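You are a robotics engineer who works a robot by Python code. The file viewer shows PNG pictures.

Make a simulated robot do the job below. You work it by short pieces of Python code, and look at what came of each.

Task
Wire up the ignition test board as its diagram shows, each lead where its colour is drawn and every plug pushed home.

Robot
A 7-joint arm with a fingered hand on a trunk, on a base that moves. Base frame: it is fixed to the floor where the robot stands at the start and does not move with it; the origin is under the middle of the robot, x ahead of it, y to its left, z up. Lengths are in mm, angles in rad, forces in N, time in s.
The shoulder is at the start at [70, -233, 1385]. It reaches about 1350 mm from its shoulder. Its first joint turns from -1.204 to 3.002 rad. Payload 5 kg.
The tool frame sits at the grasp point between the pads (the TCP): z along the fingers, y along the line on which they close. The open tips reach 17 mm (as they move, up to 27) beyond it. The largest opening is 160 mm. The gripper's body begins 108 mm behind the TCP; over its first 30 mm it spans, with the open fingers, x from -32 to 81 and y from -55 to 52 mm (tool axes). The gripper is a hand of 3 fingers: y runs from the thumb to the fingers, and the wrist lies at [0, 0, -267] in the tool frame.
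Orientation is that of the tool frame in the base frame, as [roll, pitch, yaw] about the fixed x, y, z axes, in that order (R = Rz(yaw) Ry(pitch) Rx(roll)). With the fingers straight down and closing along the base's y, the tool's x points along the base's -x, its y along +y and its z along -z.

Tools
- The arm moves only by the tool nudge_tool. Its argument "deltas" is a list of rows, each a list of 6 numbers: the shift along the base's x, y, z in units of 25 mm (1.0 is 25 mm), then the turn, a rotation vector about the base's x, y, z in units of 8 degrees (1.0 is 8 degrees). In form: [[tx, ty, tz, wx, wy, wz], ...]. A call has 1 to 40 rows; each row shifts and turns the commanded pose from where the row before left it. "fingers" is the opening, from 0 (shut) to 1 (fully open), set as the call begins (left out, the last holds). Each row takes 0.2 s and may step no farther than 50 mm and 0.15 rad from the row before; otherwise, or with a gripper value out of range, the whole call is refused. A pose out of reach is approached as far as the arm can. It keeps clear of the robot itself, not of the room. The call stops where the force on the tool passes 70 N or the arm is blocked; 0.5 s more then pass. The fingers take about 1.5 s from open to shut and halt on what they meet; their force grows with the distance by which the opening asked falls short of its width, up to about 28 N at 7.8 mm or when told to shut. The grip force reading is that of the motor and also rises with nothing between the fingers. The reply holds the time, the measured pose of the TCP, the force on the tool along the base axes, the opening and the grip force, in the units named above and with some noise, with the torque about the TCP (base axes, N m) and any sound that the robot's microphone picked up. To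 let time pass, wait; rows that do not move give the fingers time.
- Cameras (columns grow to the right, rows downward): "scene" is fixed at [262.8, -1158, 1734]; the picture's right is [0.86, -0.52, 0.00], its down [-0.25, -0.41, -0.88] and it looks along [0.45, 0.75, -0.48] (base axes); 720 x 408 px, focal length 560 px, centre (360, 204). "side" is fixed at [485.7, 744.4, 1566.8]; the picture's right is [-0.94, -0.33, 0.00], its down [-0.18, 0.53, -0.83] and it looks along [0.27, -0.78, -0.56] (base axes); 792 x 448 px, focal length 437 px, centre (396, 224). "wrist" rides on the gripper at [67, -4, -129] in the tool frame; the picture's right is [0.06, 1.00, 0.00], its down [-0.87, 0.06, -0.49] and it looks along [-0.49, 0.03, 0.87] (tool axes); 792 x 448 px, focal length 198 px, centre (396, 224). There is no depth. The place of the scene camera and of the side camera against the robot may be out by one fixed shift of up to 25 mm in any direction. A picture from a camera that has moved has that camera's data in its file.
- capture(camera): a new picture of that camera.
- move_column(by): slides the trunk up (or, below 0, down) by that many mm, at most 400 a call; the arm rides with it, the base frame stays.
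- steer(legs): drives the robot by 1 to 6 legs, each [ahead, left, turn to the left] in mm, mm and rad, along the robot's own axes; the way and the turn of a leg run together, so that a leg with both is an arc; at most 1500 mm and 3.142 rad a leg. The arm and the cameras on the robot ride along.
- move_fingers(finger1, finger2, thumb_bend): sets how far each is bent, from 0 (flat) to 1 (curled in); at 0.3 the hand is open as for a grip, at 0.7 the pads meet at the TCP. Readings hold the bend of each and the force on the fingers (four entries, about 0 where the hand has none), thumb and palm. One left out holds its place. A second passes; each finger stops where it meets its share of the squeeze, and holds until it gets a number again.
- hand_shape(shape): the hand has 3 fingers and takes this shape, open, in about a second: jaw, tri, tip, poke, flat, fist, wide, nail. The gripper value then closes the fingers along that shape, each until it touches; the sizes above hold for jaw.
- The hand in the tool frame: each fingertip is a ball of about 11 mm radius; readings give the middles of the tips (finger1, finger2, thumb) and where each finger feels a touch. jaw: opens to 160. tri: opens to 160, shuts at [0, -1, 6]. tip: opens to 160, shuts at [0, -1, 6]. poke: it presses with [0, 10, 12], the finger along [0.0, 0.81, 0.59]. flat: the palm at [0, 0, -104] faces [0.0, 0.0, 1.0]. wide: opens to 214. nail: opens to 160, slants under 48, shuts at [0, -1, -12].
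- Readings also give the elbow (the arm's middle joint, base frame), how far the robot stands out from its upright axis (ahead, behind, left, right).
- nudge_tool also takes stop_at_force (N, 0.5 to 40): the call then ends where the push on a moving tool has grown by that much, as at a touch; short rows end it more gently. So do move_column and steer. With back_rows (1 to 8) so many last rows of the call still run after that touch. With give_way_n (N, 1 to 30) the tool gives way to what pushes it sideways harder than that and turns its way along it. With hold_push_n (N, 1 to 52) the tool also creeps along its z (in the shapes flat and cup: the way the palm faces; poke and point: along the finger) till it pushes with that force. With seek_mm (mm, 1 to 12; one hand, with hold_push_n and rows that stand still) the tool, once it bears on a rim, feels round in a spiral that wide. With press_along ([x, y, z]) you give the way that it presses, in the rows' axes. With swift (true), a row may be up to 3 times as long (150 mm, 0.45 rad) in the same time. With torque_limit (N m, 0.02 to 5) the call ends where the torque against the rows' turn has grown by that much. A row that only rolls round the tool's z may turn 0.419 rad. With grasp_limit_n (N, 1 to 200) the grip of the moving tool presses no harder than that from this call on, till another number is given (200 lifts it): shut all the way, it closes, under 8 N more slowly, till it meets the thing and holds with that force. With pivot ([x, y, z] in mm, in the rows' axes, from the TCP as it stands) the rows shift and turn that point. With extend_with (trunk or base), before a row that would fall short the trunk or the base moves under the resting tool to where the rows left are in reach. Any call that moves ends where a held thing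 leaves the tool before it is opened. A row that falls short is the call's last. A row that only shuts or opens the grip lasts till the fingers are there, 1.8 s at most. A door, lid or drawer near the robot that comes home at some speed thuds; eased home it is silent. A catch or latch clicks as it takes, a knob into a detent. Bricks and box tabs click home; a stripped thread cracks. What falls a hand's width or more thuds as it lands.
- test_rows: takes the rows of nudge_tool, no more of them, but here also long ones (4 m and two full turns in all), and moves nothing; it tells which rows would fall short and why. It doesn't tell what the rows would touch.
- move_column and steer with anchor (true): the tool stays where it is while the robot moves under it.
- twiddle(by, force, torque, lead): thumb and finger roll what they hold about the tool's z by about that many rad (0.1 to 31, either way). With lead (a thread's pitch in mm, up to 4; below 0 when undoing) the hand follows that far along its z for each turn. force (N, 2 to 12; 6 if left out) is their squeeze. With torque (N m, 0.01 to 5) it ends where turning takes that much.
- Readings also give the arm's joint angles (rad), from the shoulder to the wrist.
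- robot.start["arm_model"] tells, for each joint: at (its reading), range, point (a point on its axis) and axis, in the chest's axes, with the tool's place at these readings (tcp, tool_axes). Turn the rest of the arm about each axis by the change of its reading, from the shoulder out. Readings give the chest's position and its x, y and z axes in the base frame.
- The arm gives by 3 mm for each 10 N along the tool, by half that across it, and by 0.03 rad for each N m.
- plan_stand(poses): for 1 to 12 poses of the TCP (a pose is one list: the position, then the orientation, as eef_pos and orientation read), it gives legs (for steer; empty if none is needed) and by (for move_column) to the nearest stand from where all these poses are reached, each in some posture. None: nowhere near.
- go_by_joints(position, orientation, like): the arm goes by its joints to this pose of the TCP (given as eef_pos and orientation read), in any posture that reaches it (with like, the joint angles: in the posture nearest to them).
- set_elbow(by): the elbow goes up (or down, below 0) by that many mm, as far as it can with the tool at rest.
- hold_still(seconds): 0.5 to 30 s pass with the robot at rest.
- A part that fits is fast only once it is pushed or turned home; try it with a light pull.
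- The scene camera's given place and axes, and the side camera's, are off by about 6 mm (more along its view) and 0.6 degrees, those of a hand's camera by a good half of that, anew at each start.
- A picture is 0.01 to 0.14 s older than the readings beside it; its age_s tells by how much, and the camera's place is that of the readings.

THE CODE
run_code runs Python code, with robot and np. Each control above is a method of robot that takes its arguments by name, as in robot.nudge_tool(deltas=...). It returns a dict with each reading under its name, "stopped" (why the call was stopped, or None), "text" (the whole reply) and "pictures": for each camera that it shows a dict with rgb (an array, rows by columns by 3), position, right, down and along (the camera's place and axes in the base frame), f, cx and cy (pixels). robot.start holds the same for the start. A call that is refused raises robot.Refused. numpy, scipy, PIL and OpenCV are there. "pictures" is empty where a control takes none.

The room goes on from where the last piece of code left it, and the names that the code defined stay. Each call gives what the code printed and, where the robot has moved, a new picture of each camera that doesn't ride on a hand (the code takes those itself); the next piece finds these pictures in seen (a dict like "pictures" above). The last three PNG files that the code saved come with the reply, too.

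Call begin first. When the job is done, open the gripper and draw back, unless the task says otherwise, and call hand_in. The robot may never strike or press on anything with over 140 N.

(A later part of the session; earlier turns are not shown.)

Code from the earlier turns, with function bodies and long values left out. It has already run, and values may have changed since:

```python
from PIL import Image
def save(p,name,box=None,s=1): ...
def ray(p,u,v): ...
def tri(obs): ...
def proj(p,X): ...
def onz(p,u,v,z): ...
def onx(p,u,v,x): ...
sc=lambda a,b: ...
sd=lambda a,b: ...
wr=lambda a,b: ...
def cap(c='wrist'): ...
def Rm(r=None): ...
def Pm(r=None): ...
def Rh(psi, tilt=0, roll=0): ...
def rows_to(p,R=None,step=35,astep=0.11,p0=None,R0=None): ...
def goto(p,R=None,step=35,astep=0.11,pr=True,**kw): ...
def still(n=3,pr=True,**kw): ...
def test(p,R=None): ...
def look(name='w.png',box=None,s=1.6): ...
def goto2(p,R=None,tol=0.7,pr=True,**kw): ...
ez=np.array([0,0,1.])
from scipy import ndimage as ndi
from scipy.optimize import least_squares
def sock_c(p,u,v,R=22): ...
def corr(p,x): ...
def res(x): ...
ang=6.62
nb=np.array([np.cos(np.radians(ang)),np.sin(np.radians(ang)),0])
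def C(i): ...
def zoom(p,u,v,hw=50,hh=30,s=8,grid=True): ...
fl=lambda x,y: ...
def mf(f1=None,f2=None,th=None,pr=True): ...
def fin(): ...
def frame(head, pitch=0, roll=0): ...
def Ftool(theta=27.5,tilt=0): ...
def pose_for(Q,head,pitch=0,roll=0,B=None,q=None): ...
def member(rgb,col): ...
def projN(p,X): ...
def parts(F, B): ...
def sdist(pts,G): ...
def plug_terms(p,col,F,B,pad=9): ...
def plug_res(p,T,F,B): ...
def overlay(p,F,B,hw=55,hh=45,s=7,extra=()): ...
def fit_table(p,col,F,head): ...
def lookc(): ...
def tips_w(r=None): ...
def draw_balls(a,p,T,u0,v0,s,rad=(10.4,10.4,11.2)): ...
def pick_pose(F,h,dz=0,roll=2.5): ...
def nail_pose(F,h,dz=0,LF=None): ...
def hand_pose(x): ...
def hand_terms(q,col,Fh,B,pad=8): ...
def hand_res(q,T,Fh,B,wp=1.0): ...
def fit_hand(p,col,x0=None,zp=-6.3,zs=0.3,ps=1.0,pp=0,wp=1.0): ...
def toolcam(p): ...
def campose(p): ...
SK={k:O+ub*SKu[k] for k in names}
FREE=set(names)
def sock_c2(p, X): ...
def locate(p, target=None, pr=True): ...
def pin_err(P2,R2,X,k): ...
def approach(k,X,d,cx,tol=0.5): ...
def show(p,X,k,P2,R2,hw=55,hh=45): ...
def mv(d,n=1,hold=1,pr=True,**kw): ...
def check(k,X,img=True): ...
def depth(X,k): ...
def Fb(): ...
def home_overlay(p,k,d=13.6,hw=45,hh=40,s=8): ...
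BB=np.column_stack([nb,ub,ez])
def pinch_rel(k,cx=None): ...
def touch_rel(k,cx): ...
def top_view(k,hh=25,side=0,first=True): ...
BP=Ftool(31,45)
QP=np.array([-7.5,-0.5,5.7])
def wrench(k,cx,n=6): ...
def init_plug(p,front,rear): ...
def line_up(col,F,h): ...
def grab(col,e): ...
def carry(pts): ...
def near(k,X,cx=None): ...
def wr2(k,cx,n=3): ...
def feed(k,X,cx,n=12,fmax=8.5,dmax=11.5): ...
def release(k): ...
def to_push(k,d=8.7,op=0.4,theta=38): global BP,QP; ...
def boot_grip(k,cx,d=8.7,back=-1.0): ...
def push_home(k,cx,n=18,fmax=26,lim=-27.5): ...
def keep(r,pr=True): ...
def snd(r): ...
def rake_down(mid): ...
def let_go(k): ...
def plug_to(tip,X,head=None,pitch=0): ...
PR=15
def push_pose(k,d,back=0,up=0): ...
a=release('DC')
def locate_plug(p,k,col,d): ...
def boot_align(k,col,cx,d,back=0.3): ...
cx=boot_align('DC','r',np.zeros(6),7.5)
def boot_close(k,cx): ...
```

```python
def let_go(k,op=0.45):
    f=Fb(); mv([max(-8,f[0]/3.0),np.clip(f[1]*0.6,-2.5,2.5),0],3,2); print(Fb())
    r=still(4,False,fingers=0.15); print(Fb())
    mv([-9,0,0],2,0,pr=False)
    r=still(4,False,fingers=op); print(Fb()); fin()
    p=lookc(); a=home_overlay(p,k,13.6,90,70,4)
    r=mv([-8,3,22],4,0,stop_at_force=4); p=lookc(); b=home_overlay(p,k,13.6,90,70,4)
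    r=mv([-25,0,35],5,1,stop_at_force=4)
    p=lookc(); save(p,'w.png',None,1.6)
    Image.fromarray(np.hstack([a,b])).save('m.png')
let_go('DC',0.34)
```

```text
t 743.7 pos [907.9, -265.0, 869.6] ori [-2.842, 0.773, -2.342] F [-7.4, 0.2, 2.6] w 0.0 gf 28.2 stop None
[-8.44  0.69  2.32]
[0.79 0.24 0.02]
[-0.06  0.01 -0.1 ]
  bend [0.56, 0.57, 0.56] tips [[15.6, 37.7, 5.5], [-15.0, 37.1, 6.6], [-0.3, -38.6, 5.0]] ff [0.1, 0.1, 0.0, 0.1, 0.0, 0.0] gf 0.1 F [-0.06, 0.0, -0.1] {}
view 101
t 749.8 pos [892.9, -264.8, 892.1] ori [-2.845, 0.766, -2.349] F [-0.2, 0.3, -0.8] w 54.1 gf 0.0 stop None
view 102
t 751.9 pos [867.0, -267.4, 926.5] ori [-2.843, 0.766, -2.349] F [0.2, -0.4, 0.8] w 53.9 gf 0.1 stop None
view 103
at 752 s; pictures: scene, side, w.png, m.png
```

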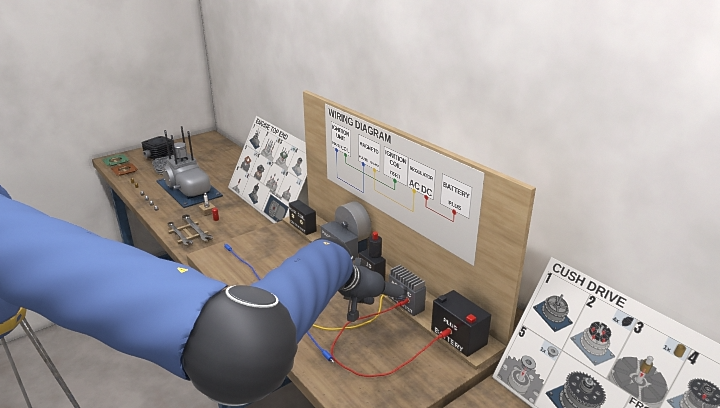

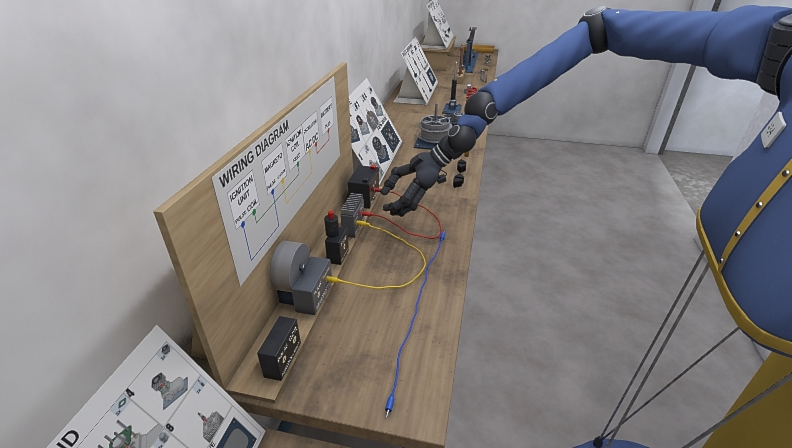

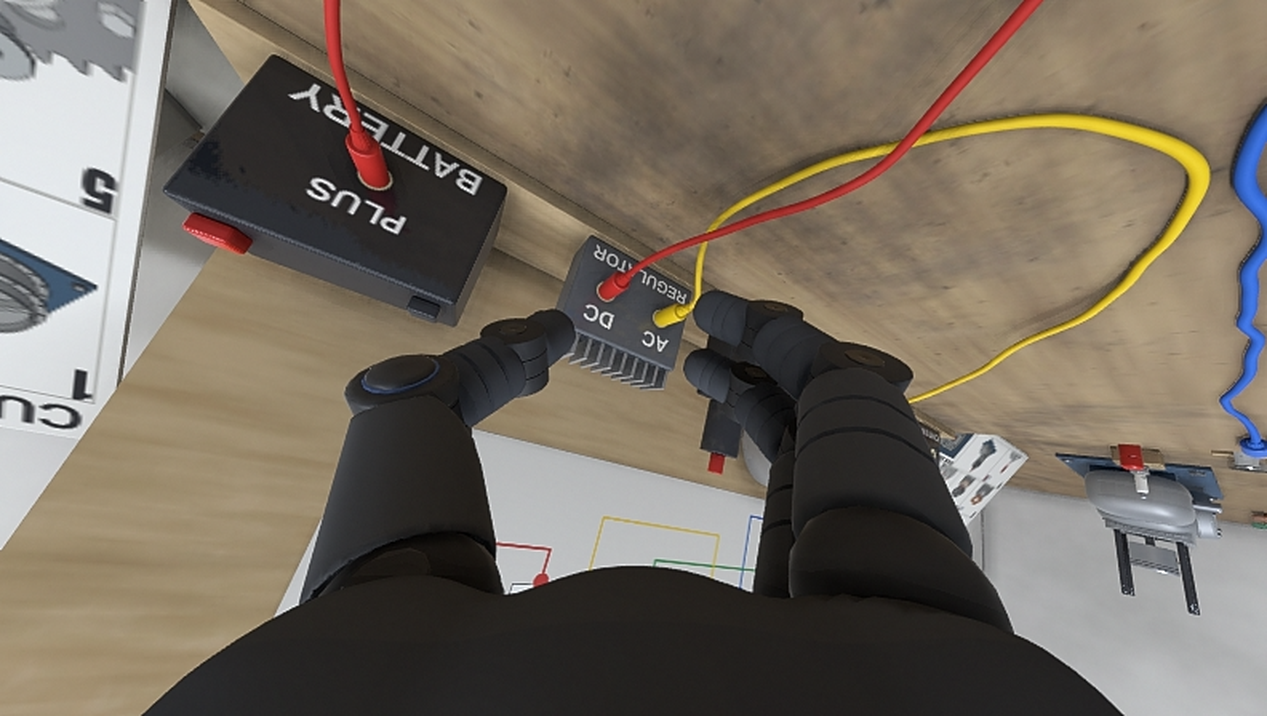

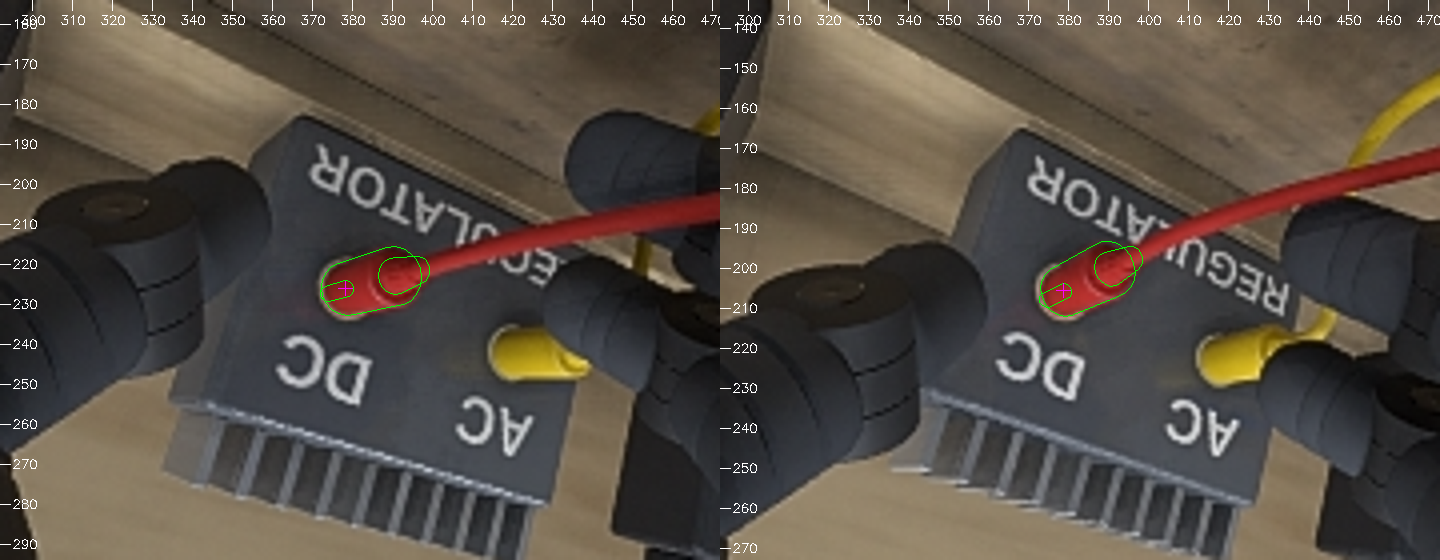

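```python
goto([790,-220,990],Rh(40,10),pr=False)
goto([690,150,960],Rh(90),pr=False)
keep(robot.hand_shape(shape='nail')); still(4,False,fingers=0.17)
goto2([668,255,900],Rh(96)); still(2,False)
p=lookc(); save(p,'w.png',None,1.6)
m=member(p['rgb'],'b')>0.7; m=ndi.binary_opening(m,iterations=3); L,n=ndi.label(m); print([(np.round(ndi.center_of_mass(L==i)[::-1]),int((L==i).sum())) for i in range(1,n+1)])
```

```text
t 757.4 pos [689.5, 153.1, 961.8] ori [-3.14, -0.005, -1.572] F [0.2, -0.2, -0.1] w 157.9 gf 0.0 stop None
t 763.6 pos [667.4, 254.6, 901.1] ori [3.141, 0.001, -1.467] F [0.1, -0.6, 1.4] w 28.2 gf 0.0 stop None
view 104
[(array([594.,  43.]), 9674), (array([580., 104.]), 1444), (array([551., 138.]), 3162), (array([394., 202.]), 278)]
at 764 s; pictures: scene, side, w.png
```

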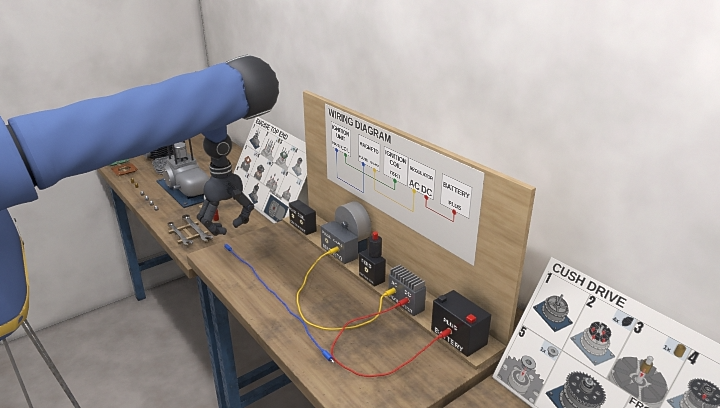

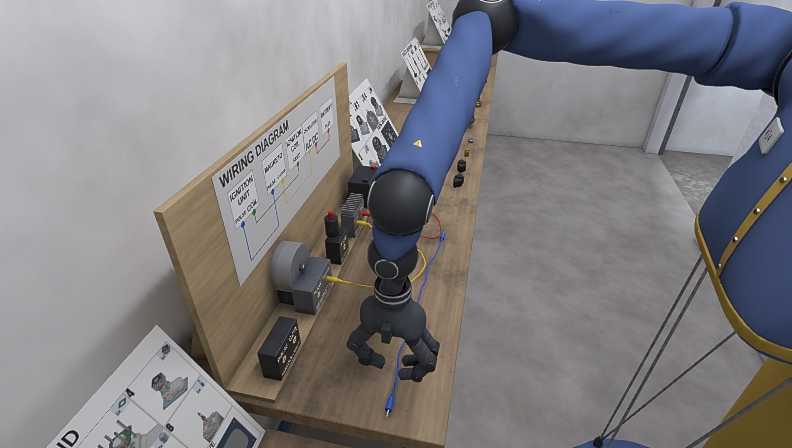

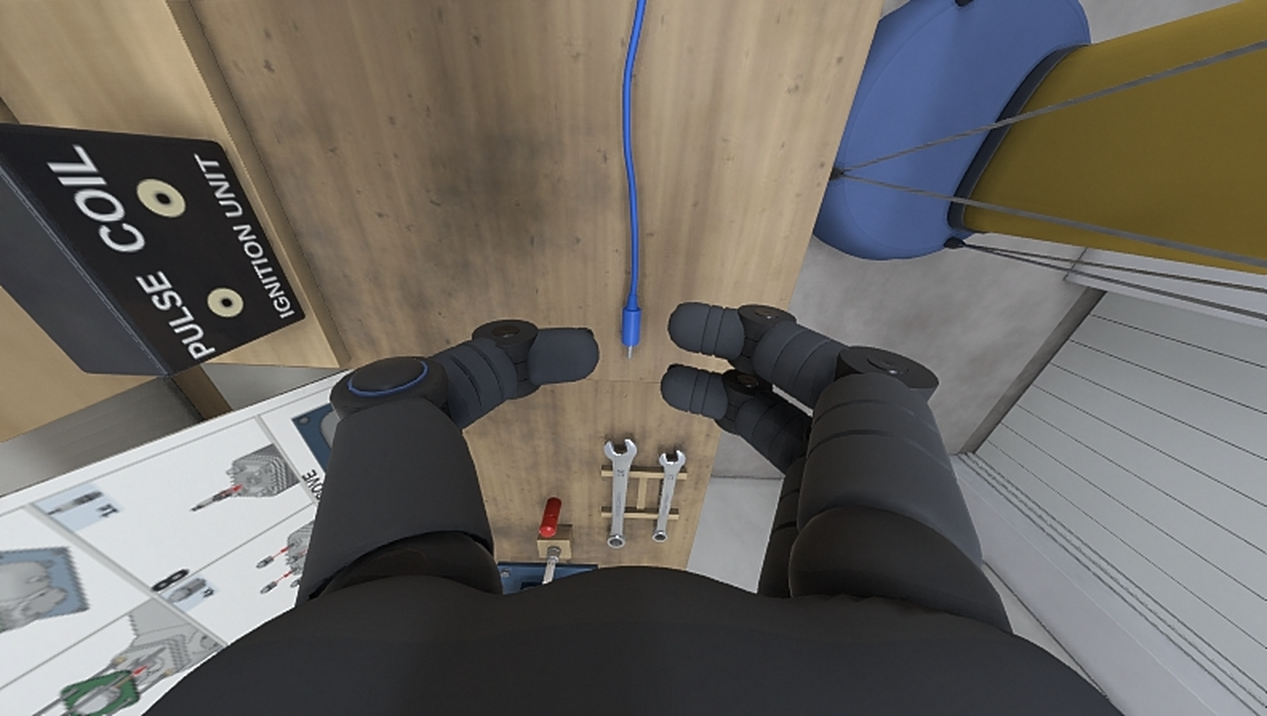

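```python
F,h=init_plug(p,(630,344),(632,310)); F,h=fit_table(p,'b',F,h)
F,h,e=line_up('b',F,h)
test([700,340,1100],Rh(96))
```

```text
fit b [663.81 291.34  96.86] cost 1.0
t 766.5 pos [665.7, 268.7, 849.4] ori [3.14, 0.003, -1.453] F [0.4, 0.2, -0.4] w 28.2 gf 0.0 stop None
view 105
fit b [663.88 292.15  96.85] cost 1.3
t 769.7 pos [666.0, 268.2, 826.0] ori [3.137, 0.006, -1.452] F [-0.4, 0.3, -0.7] w 28.2 gf 0.0 stop None
view 106
fit b [662.29 292.07  97.16] cost 1.2
err tool [-0.04  1.38  0.33]
  bend [0.69, 0.69, 0.54] tips [[14.9, 23.9, -11.2], [-15.2, 24.5, -11.8], [-0.5, -25.8, -13.1]] ff [0.0, 0.0, 0.0, 0.0, 0.0, 0.0] gf 0.1 F [0.16, 0.04, 0.19] {}
every row is in reach
fingertips at the last pose, as now bent (base frame): [[679.0, 323.0, 1111.0], [676.0, 352.0, 1112.0], [727.0, 343.0, 1113.0]]
at 770 s; pictures: scene, side, m.png
```

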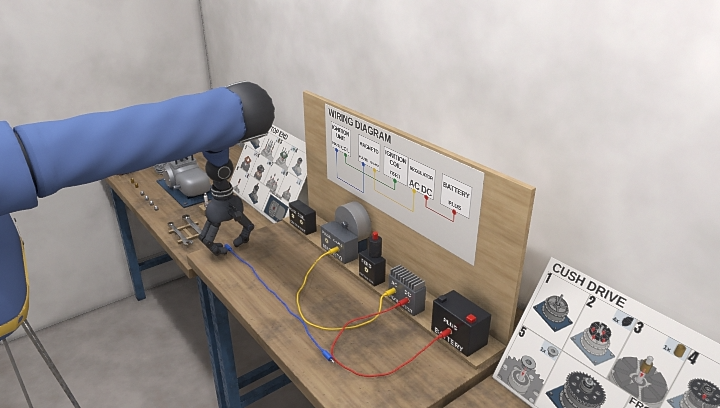

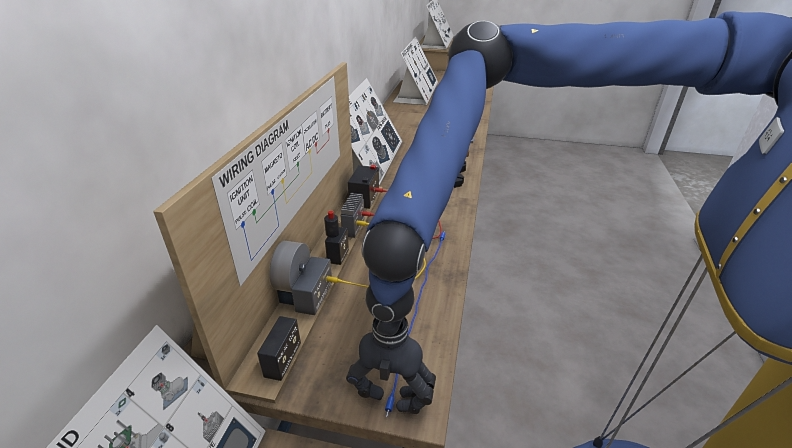

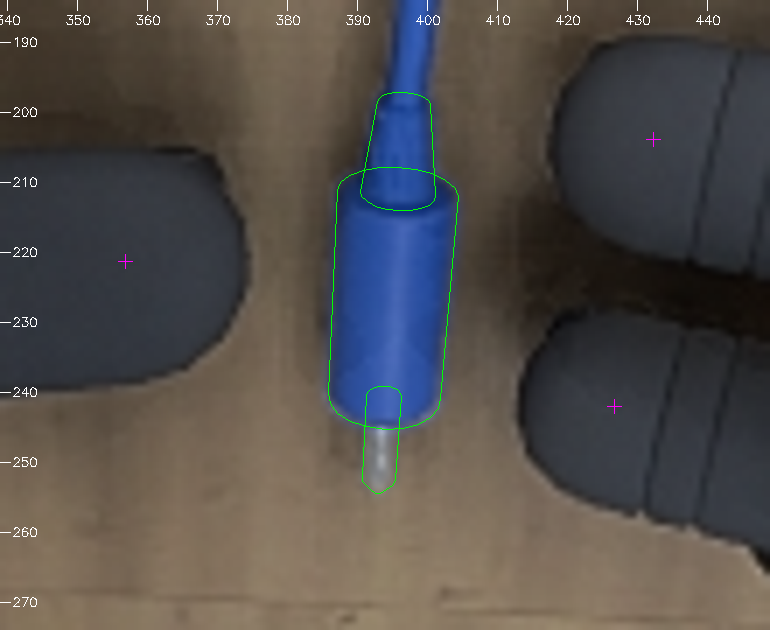

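```python
X=grab('b',e)
```

```text
t 773.4 pos [665.8, 268.5, 819.0] ori [3.137, 0.005, -1.452] F [1.4, 0.0, 2.4] w 27.2 gf 0.0 stop stopped in row 11: the force on the tool changed by as much as was asked; the commanded pose now lies on the row's line, as far along as the tool got
  bend [0.69, 0.69, 0.54] tips [[15.5, 24.3, -12.1], [-15.2, 24.5, -11.8], [-0.5, -25.8, -13.1]] ff [1.2, 0.0, 0.1, 0.0, 1.8, 0.0] gf 0.0 F [1.4, 0.0, 2.4] {'touch': [[18.6, 17.0, -1.4], None, [-0.6, -25.8, -1.3]]}
t 774.4 pos [665.8, 268.6, 819.1] ori [3.137, 0.005, -1.452] F [-0.9, -0.8, 3.9] w 27.5 gf 0.1 stop None
  bend [0.68, 0.69, 0.54] tips [[15.1, 24.9, -12.4], [-15.2, 24.5, -11.8], [-0.5, -25.8, -13.1]] ff [1.9, 0.0, 0.1, 0.0, 1.6, 0.0] gf 0.1 F [0.06, -0.97, 3.21] {'touch': [[18.0, 17.7, -1.2], None, [0.4, -26.4, -1.2]]}
view 107
t 776.1 pos [665.8, 269.0, 818.6] ori [3.137, 0.006, -1.452] F [0.2, -0.4, 2.4] w 5.7 gf 5.9 stop None
  bend [0.74, 0.74, 0.59] tips [[14.9, 10.7, -12.5], [-15.0, 12.6, -12.0], [0.0, -16.7, -14.4]] ff [1.3, 3.9, 0.1, 0.0, 6.1, 0.1] gf 5.9 F [0.27, 0.06, 2.86] {'touch': [[12.5, 5.6, -7.4], [-14.8, 5.4, -8.2], [-1.6, -9.4, -8.7]]}
t 777.3 pos [665.7, 268.8, 834.6] ori [3.137, 0.006, -1.452] F [-0.5, -0.5, 0.3] w 5.4 gf 6.1 stop None
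  bend [0.74, 0.74, 0.59] tips [[14.9, 10.7, -12.5], [-15.0, 12.6, -12.0], [0.0, -16.7, -14.4]] ff [0.9, 2.9, 0.1, 0.0, 5.1, 0.0] gf 6.1 F [-0.02, -0.22, -0.23] {'touch': [[12.3, 1.3, -9.1], [-13.9, 2.9, -9.7], [-1.1, -6.6, -10.0]]}
t 778.4 pos [665.7, 268.9, 834.6] ori [3.137, 0.006, -1.452] F [-0.3, -0.1, 0.4] w 3.8 gf 11.8 stop None
  bend [0.74, 0.74, 0.59] tips [[14.9, 10.7, -12.5], [-14.6, 12.7, -10.9], [-0.3, -16.4, -13.9]] ff [2.8, 5.6, 0.0, 0.1, 9.9, 0.1] gf 11.8 F [-0.14, -0.03, -0.12] {'touch': [[11.6, 3.3, -8.6], [-14.0, 3.8, -9.3], [-1.0, -7.1, -10.2]]}
view 108
in hand [-23.27  -3.2   -6.32  -6.91  -0.08] tip [-36.77  -4.84  -6.31] cost 5.9
at 778 s; pictures: scene, side, m.png
```

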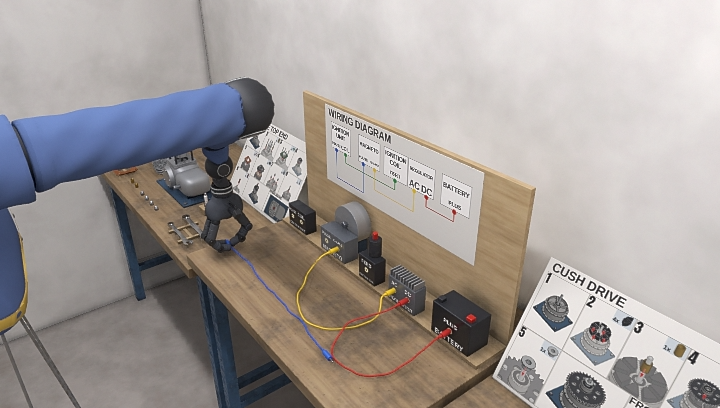

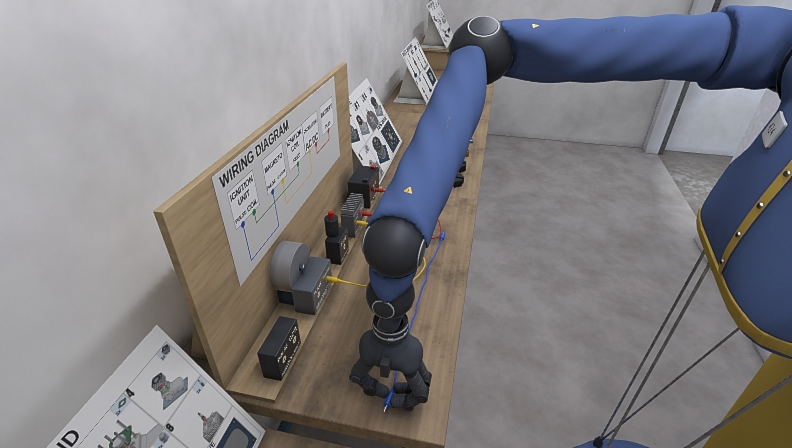

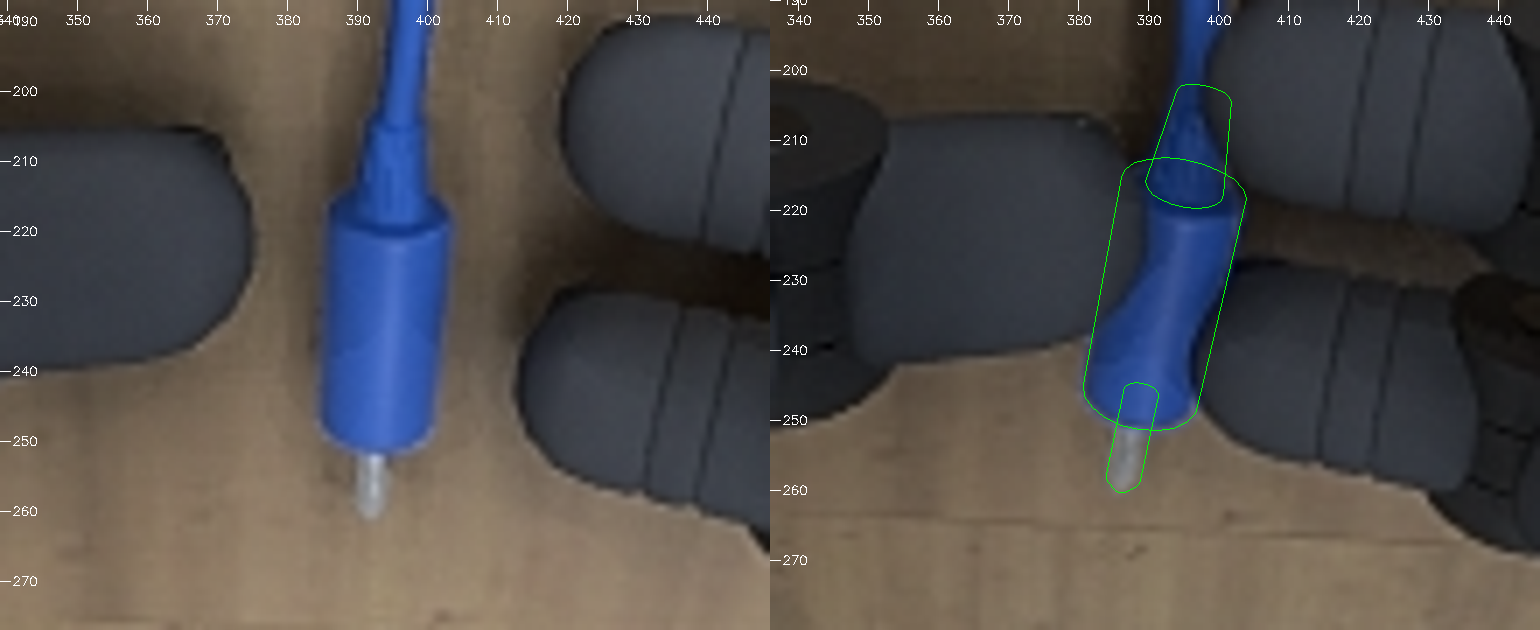

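```python
test([665,390,1020],Rh(96,25))
carry([([662,315,885],Rh(96,10)),([662,360,960],Rh(96,25))]); fin()
ims=[zoom(cap('scene'),285,290,100,100,4)]
carry([([662,395,1020],Rh(96,30))]); fin()
ims.append(zoom(cap('scene'),285,290,100,100,4))
Image.fromarray(np.hstack(ims)).save('m.png')
```

```text
every row is in reach
fingertips at the last pose, as now bent (base frame): [[656.0, 370.0, 1023.0], [652.0, 397.0, 1035.0], [681.0, 385.0, 1031.0]]
t 779.9 pos [663.5, 314.2, 884.4] ori [3.138, 0.172, -1.466] F [0.6, 0.3, 0.4] w 3.8 gf 11.5 stop None
t 781.5 pos [660.3, 358.5, 958.6] ori [-3.138, 0.433, -1.464] F [-0.3, 0.1, -0.5] w 3.8 gf 12.2 stop None
  bend [0.74, 0.74, 0.59] tips [[14.9, 10.7, -12.5], [-14.6, 12.7, -10.9], [-0.2, -15.5, -14.3]] ff [2.8, 5.7, 0.0, 0.0, 9.9, 0.0] gf 12.2 F [-0.3, 0.1, -0.5] {'touch': [[12.3, 2.9, -8.7], [-13.7, 4.0, -8.9], [-0.9, -7.2, -10.6]]}
t 782.9 pos [664.0, 394.9, 1021.2] ori [3.138, 0.525, -1.469] F [0.1, -0.1, 0.7] w 3.8 gf 11.9 stop None
  bend [0.74, 0.74, 0.59] tips [[14.9, 10.7, -12.5], [-15.3, 11.1, -11.3], [-0.2, -15.5, -14.3]] ff [2.8, 5.6, 0.1, 0.1, 9.8, 0.0] gf 11.9 F [0.1, -0.1, 0.7] {'touch': [[12.2, 3.0, -9.1], [-13.9, 3.8, -9.7], [-1.4, -5.8, -10.1]]}
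at 783 s; pictures: scene, side, m.png
```

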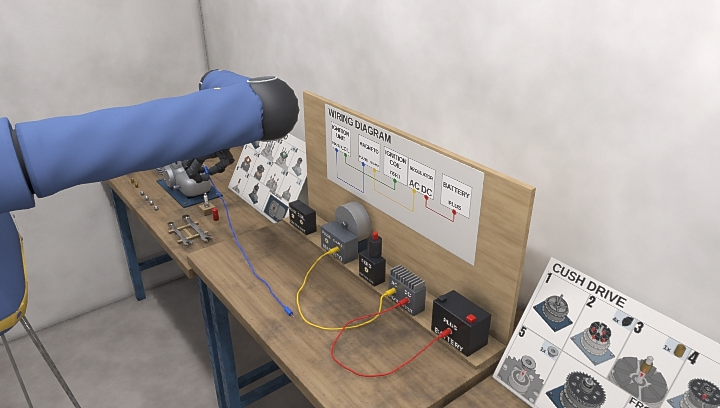

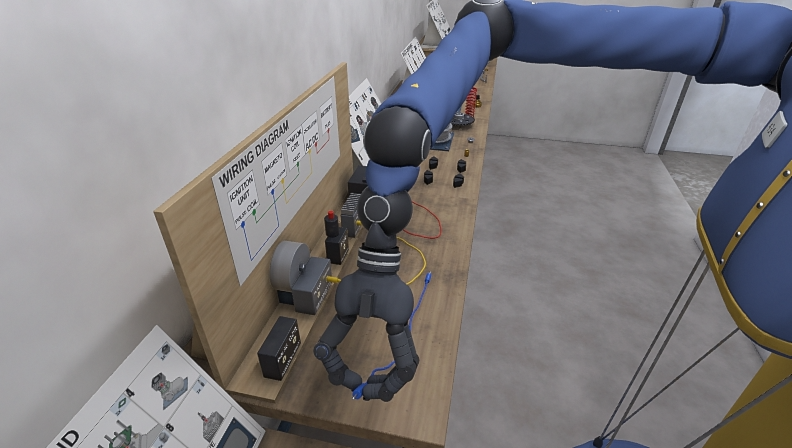

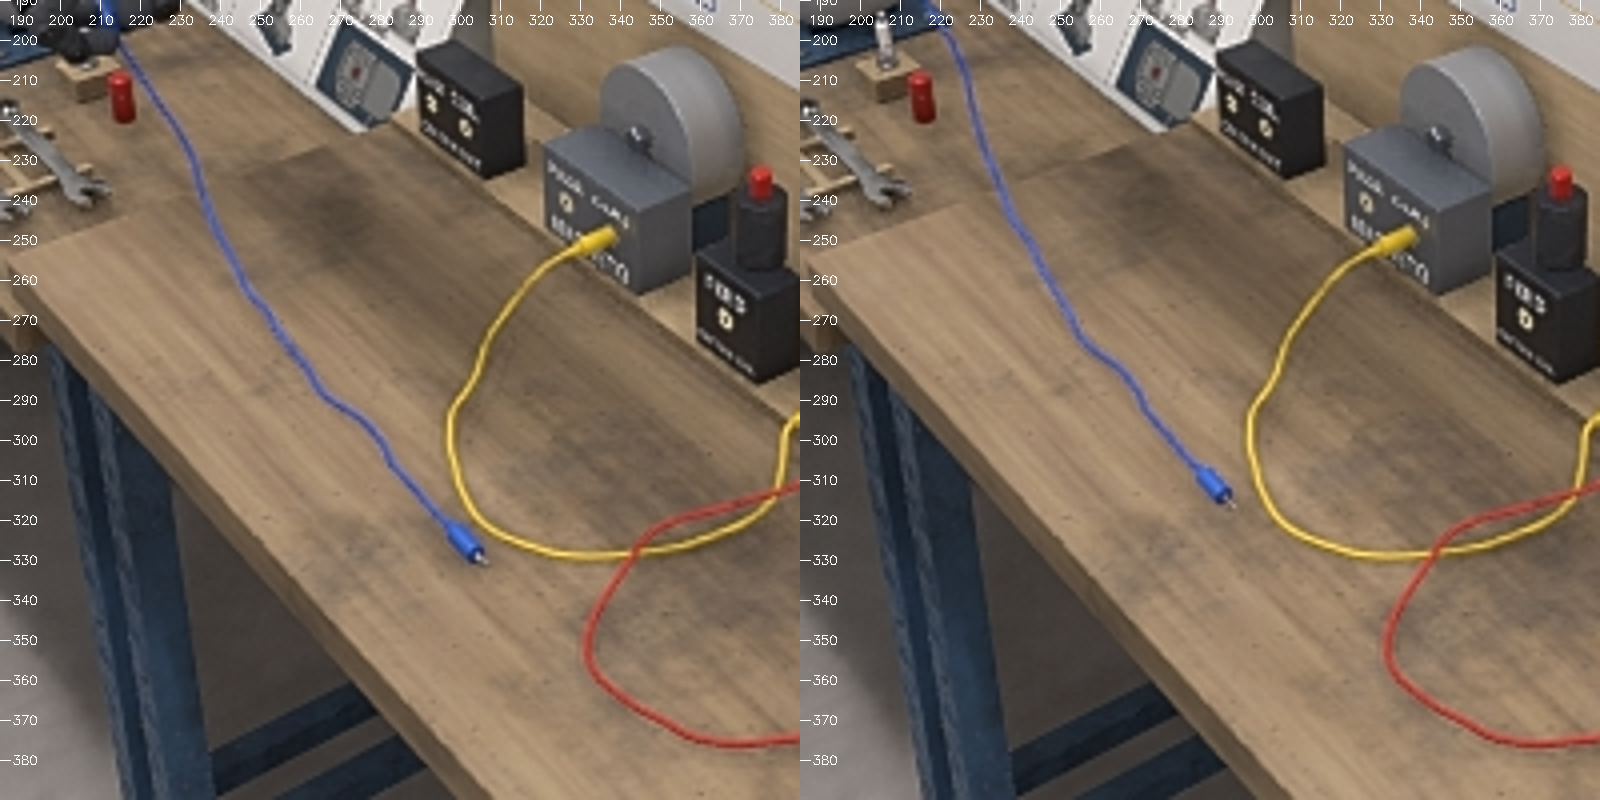

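```python
test([670,405,1150],Rh(96,35))
carry([([670,405,1150],Rh(96,35))]); fin()
Image.fromarray(zoom(cap('scene'),270,250,120,120,4)).save('m.png')
```

```text
every row is in reach
fingertips at the last pose, as now bent (base frame): [[659.0, 386.0, 1151.0], [657.0, 411.0, 1167.0], [684.0, 400.0, 1161.0]]
t 785.3 pos [667.6, 404.0, 1148.4] ori [-3.14, 0.611, -1.463] F [0.3, -0.6, 0.1] w 3.8 gf 12.1 stop None
  bend [0.74, 0.74, 0.59] tips [[14.9, 10.7, -12.5], [-15.3, 11.1, -11.3], [-0.2, -15.5, -14.3]] ff [2.7, 5.6, 0.0, 0.0, 9.9, 0.0] gf 12.1 F [0.3, -0.6, 0.1] {'touch': [[12.4, 2.6, -9.1], [-12.9, 4.3, -8.8], [-0.8, -6.6, -10.7]]}
at 785 s; pictures: scene, side, m.png
```

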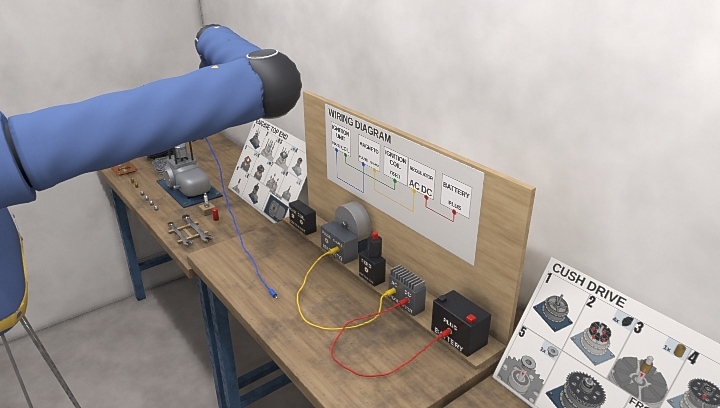

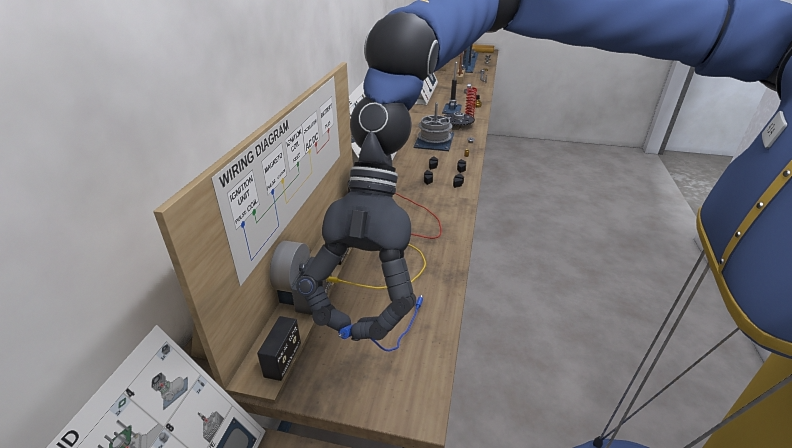

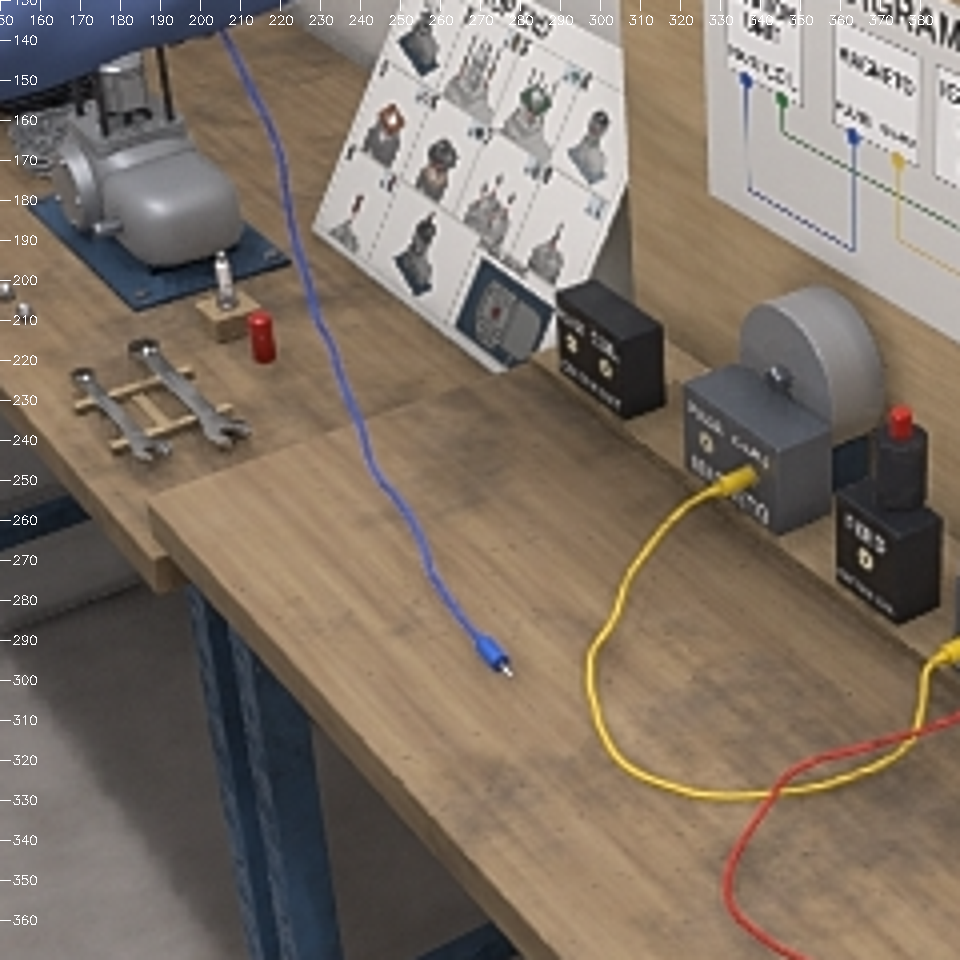

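```python
ROLL=0
carry([([675,420,1040],Rh(88,28)),([715,400,950],Rh(62,15))])
ims=[zoom(cap('scene'),270,250,100,100,4)]
carry([([755,335,895],Rh(30,3)),plug_to(SK['iuP']-nb*55+ez*8,X)]); fin()
ims.append(zoom(cap('scene'),270,250,100,100,4))
p=lookc(); X2,q=fit_hand(p,'b',X)
Image.fromarray(np.hstack(ims)).save('s.png')
Image.fromarray(overlay(q,*hand_pose(X))).save('m.png'); save(p,'w.png',None,1.6)
```

```text
t 787.8 pos [675.4, 423.4, 1040.0] ori [3.141, 0.494, -1.604] F [0.4, 0.5, -0.1] w 3.8 gf 12.1 stop None
t 790.0 pos [715.3, 399.8, 951.3] ori [3.139, 0.255, -2.059] F [1.0, -0.4, 0.5] w 3.8 gf 12.1 stop None
t 792.2 pos [755.9, 334.9, 893.9] ori [-3.139, 0.051, -2.624] F [0.0, -0.4, 0.2] w 3.8 gf 12.3 stop None
t 793.7 pos [793.8, 274.4, 872.2] ori [-3.138, -0.001, -2.901] F [0.2, 0.2, 0.2] w 3.8 gf 12.2 stop None
  bend [0.74, 0.74, 0.59] tips [[14.9, 10.7, -12.5], [-15.3, 11.1, -11.3], [-0.2, -15.5, -14.3]] ff [2.7, 5.4, 0.0, 0.0, 9.6, 0.0] gf 12.2 F [0.2, 0.2, 0.2] {'touch': [[11.7, 3.5, -8.2], [-13.7, 2.6, -9.0], [-1.5, -6.7, -10.3]]}
view 109
in hand [-23.23  -3.19  -6.12  -6.31  -0.55] tip [-36.74  -4.68  -5.99] cost 7.2
at 794 s; pictures: scene, side, s.png, m.png, w.png
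```

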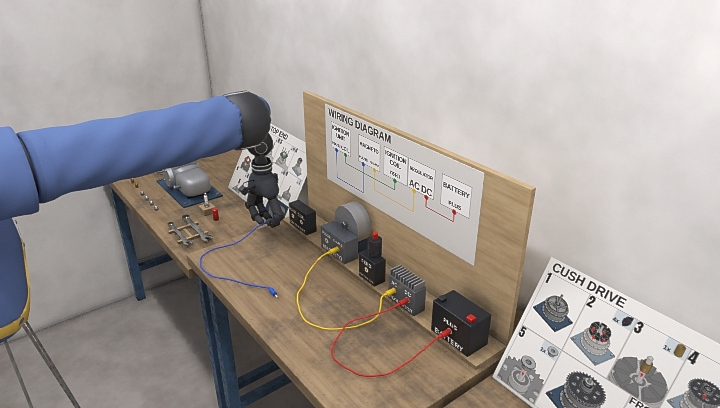

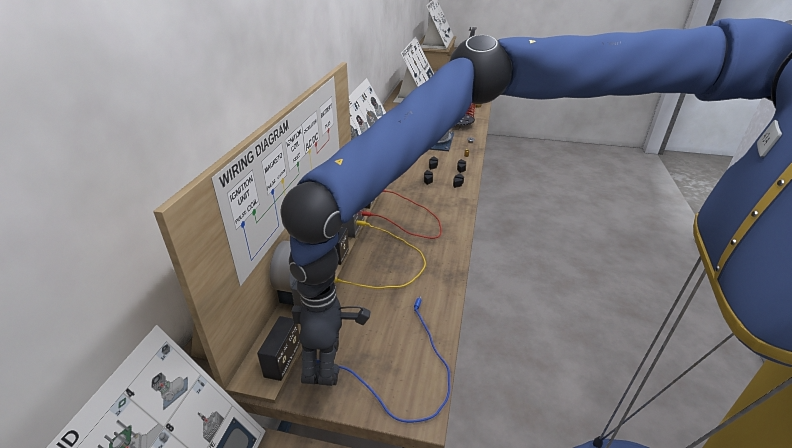

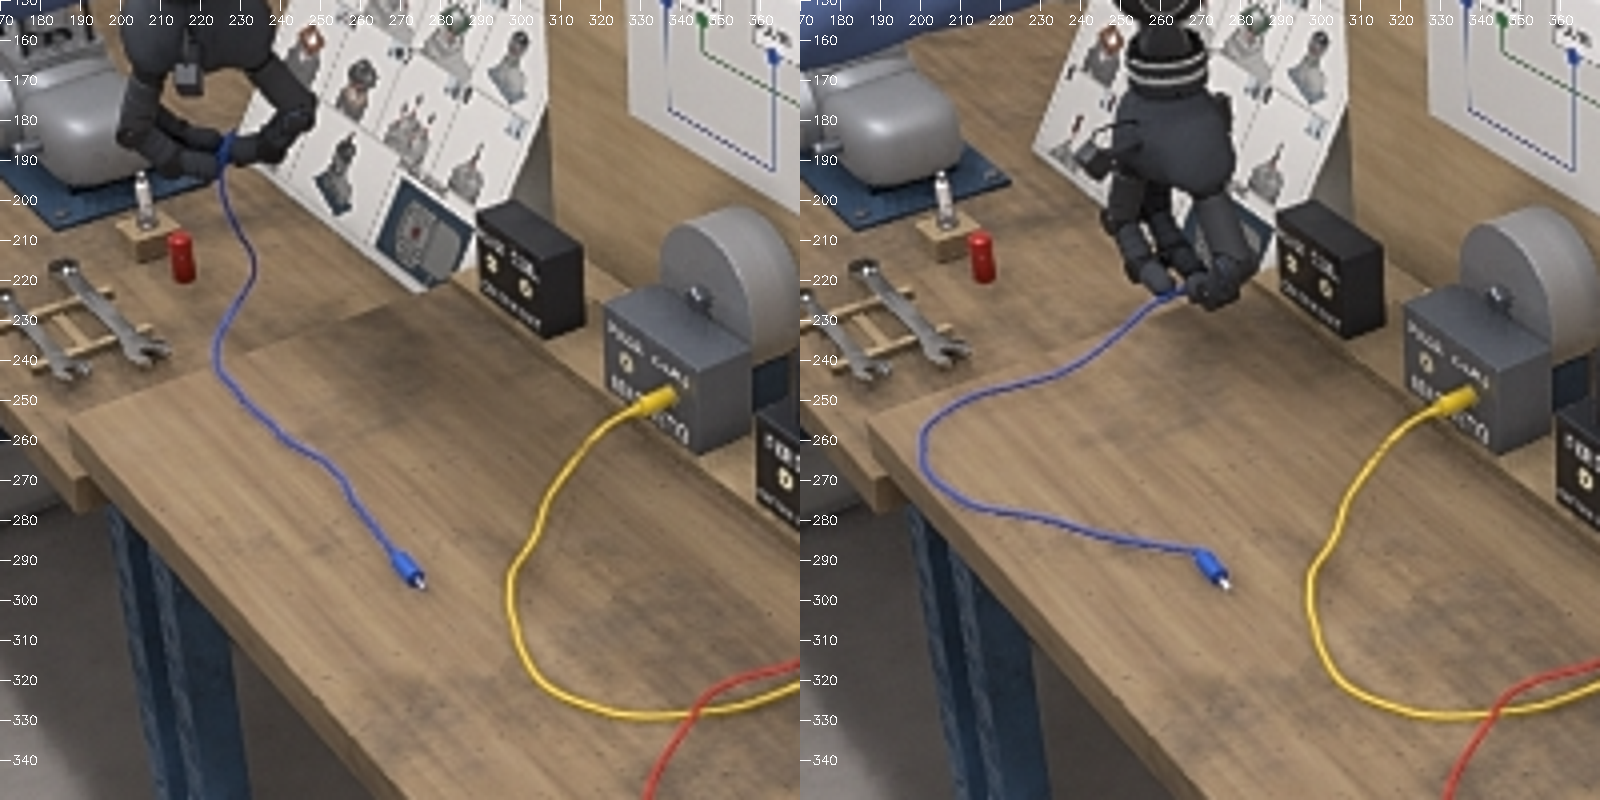

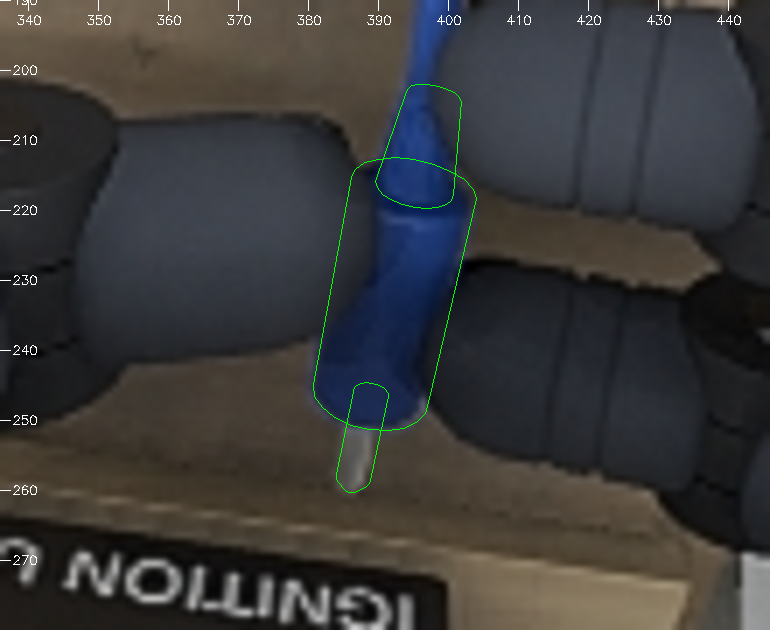

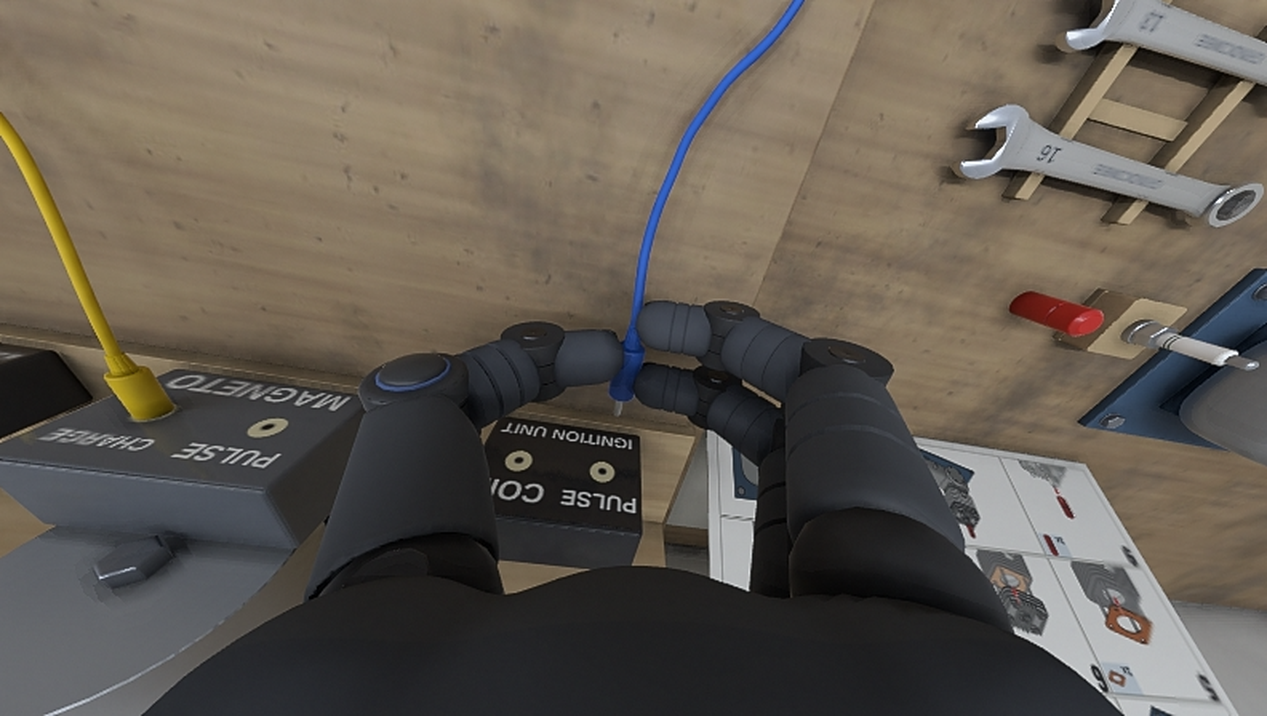

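```python
e,cx=near('iuP',X)
```

```text
t 796.4 pos [817.2, 276.9, 863.6] ori [-3.14, 0.005, -2.902] F [-0.3, -0.3, 0.2] w 3.8 gf 12.0 stop None
view 110
  seen {'mgP': [0.0, 0.0], 'iuC': [-0.2, -0.0], 'iuP': [0.0, 0.0]} corr [-1.24  0.8   0.28] [ 0.02 -0.01  0.03]
  pin vs iuP (in,left,up) [-31.34   1.3    0.46] yaw 0.2 pitch 0.1
t 799.6 pos [836.3, 279.5, 864.1] ori [-3.139, 0.002, -2.91] F [0.4, 0.4, 1.1] w 3.8 gf 12.4 stop None
view 111
  seen {'mgP': [0.0, -0.0], 'iuP': [0.0, 0.0]} corr [0.28 2.16 0.44] [ 0.04 -0.    0.  ]
  pin vs iuP (in,left,up) [-10.75   1.23   0.68] yaw -0.2 pitch -0.2
t 801.2 pos [843.2, 279.5, 862.0] ori [-3.139, 0.001, -2.91] F [-0.4, 0.0, -1.0] w 3.8 gf 12.0 stop None
view 112
  seen {'mgP': [0.0, -0.0], 'iuP': [0.0, 0.0]} corr [ 0.02  1.42 -0.25] [ 0.07  0.01 -0.02]
  pin vs iuP (in,left,up) [-4.47 -0.41  0.44] yaw -0.2 pitch -0.1
at 801 s; pictures: scene, side, m.png
```

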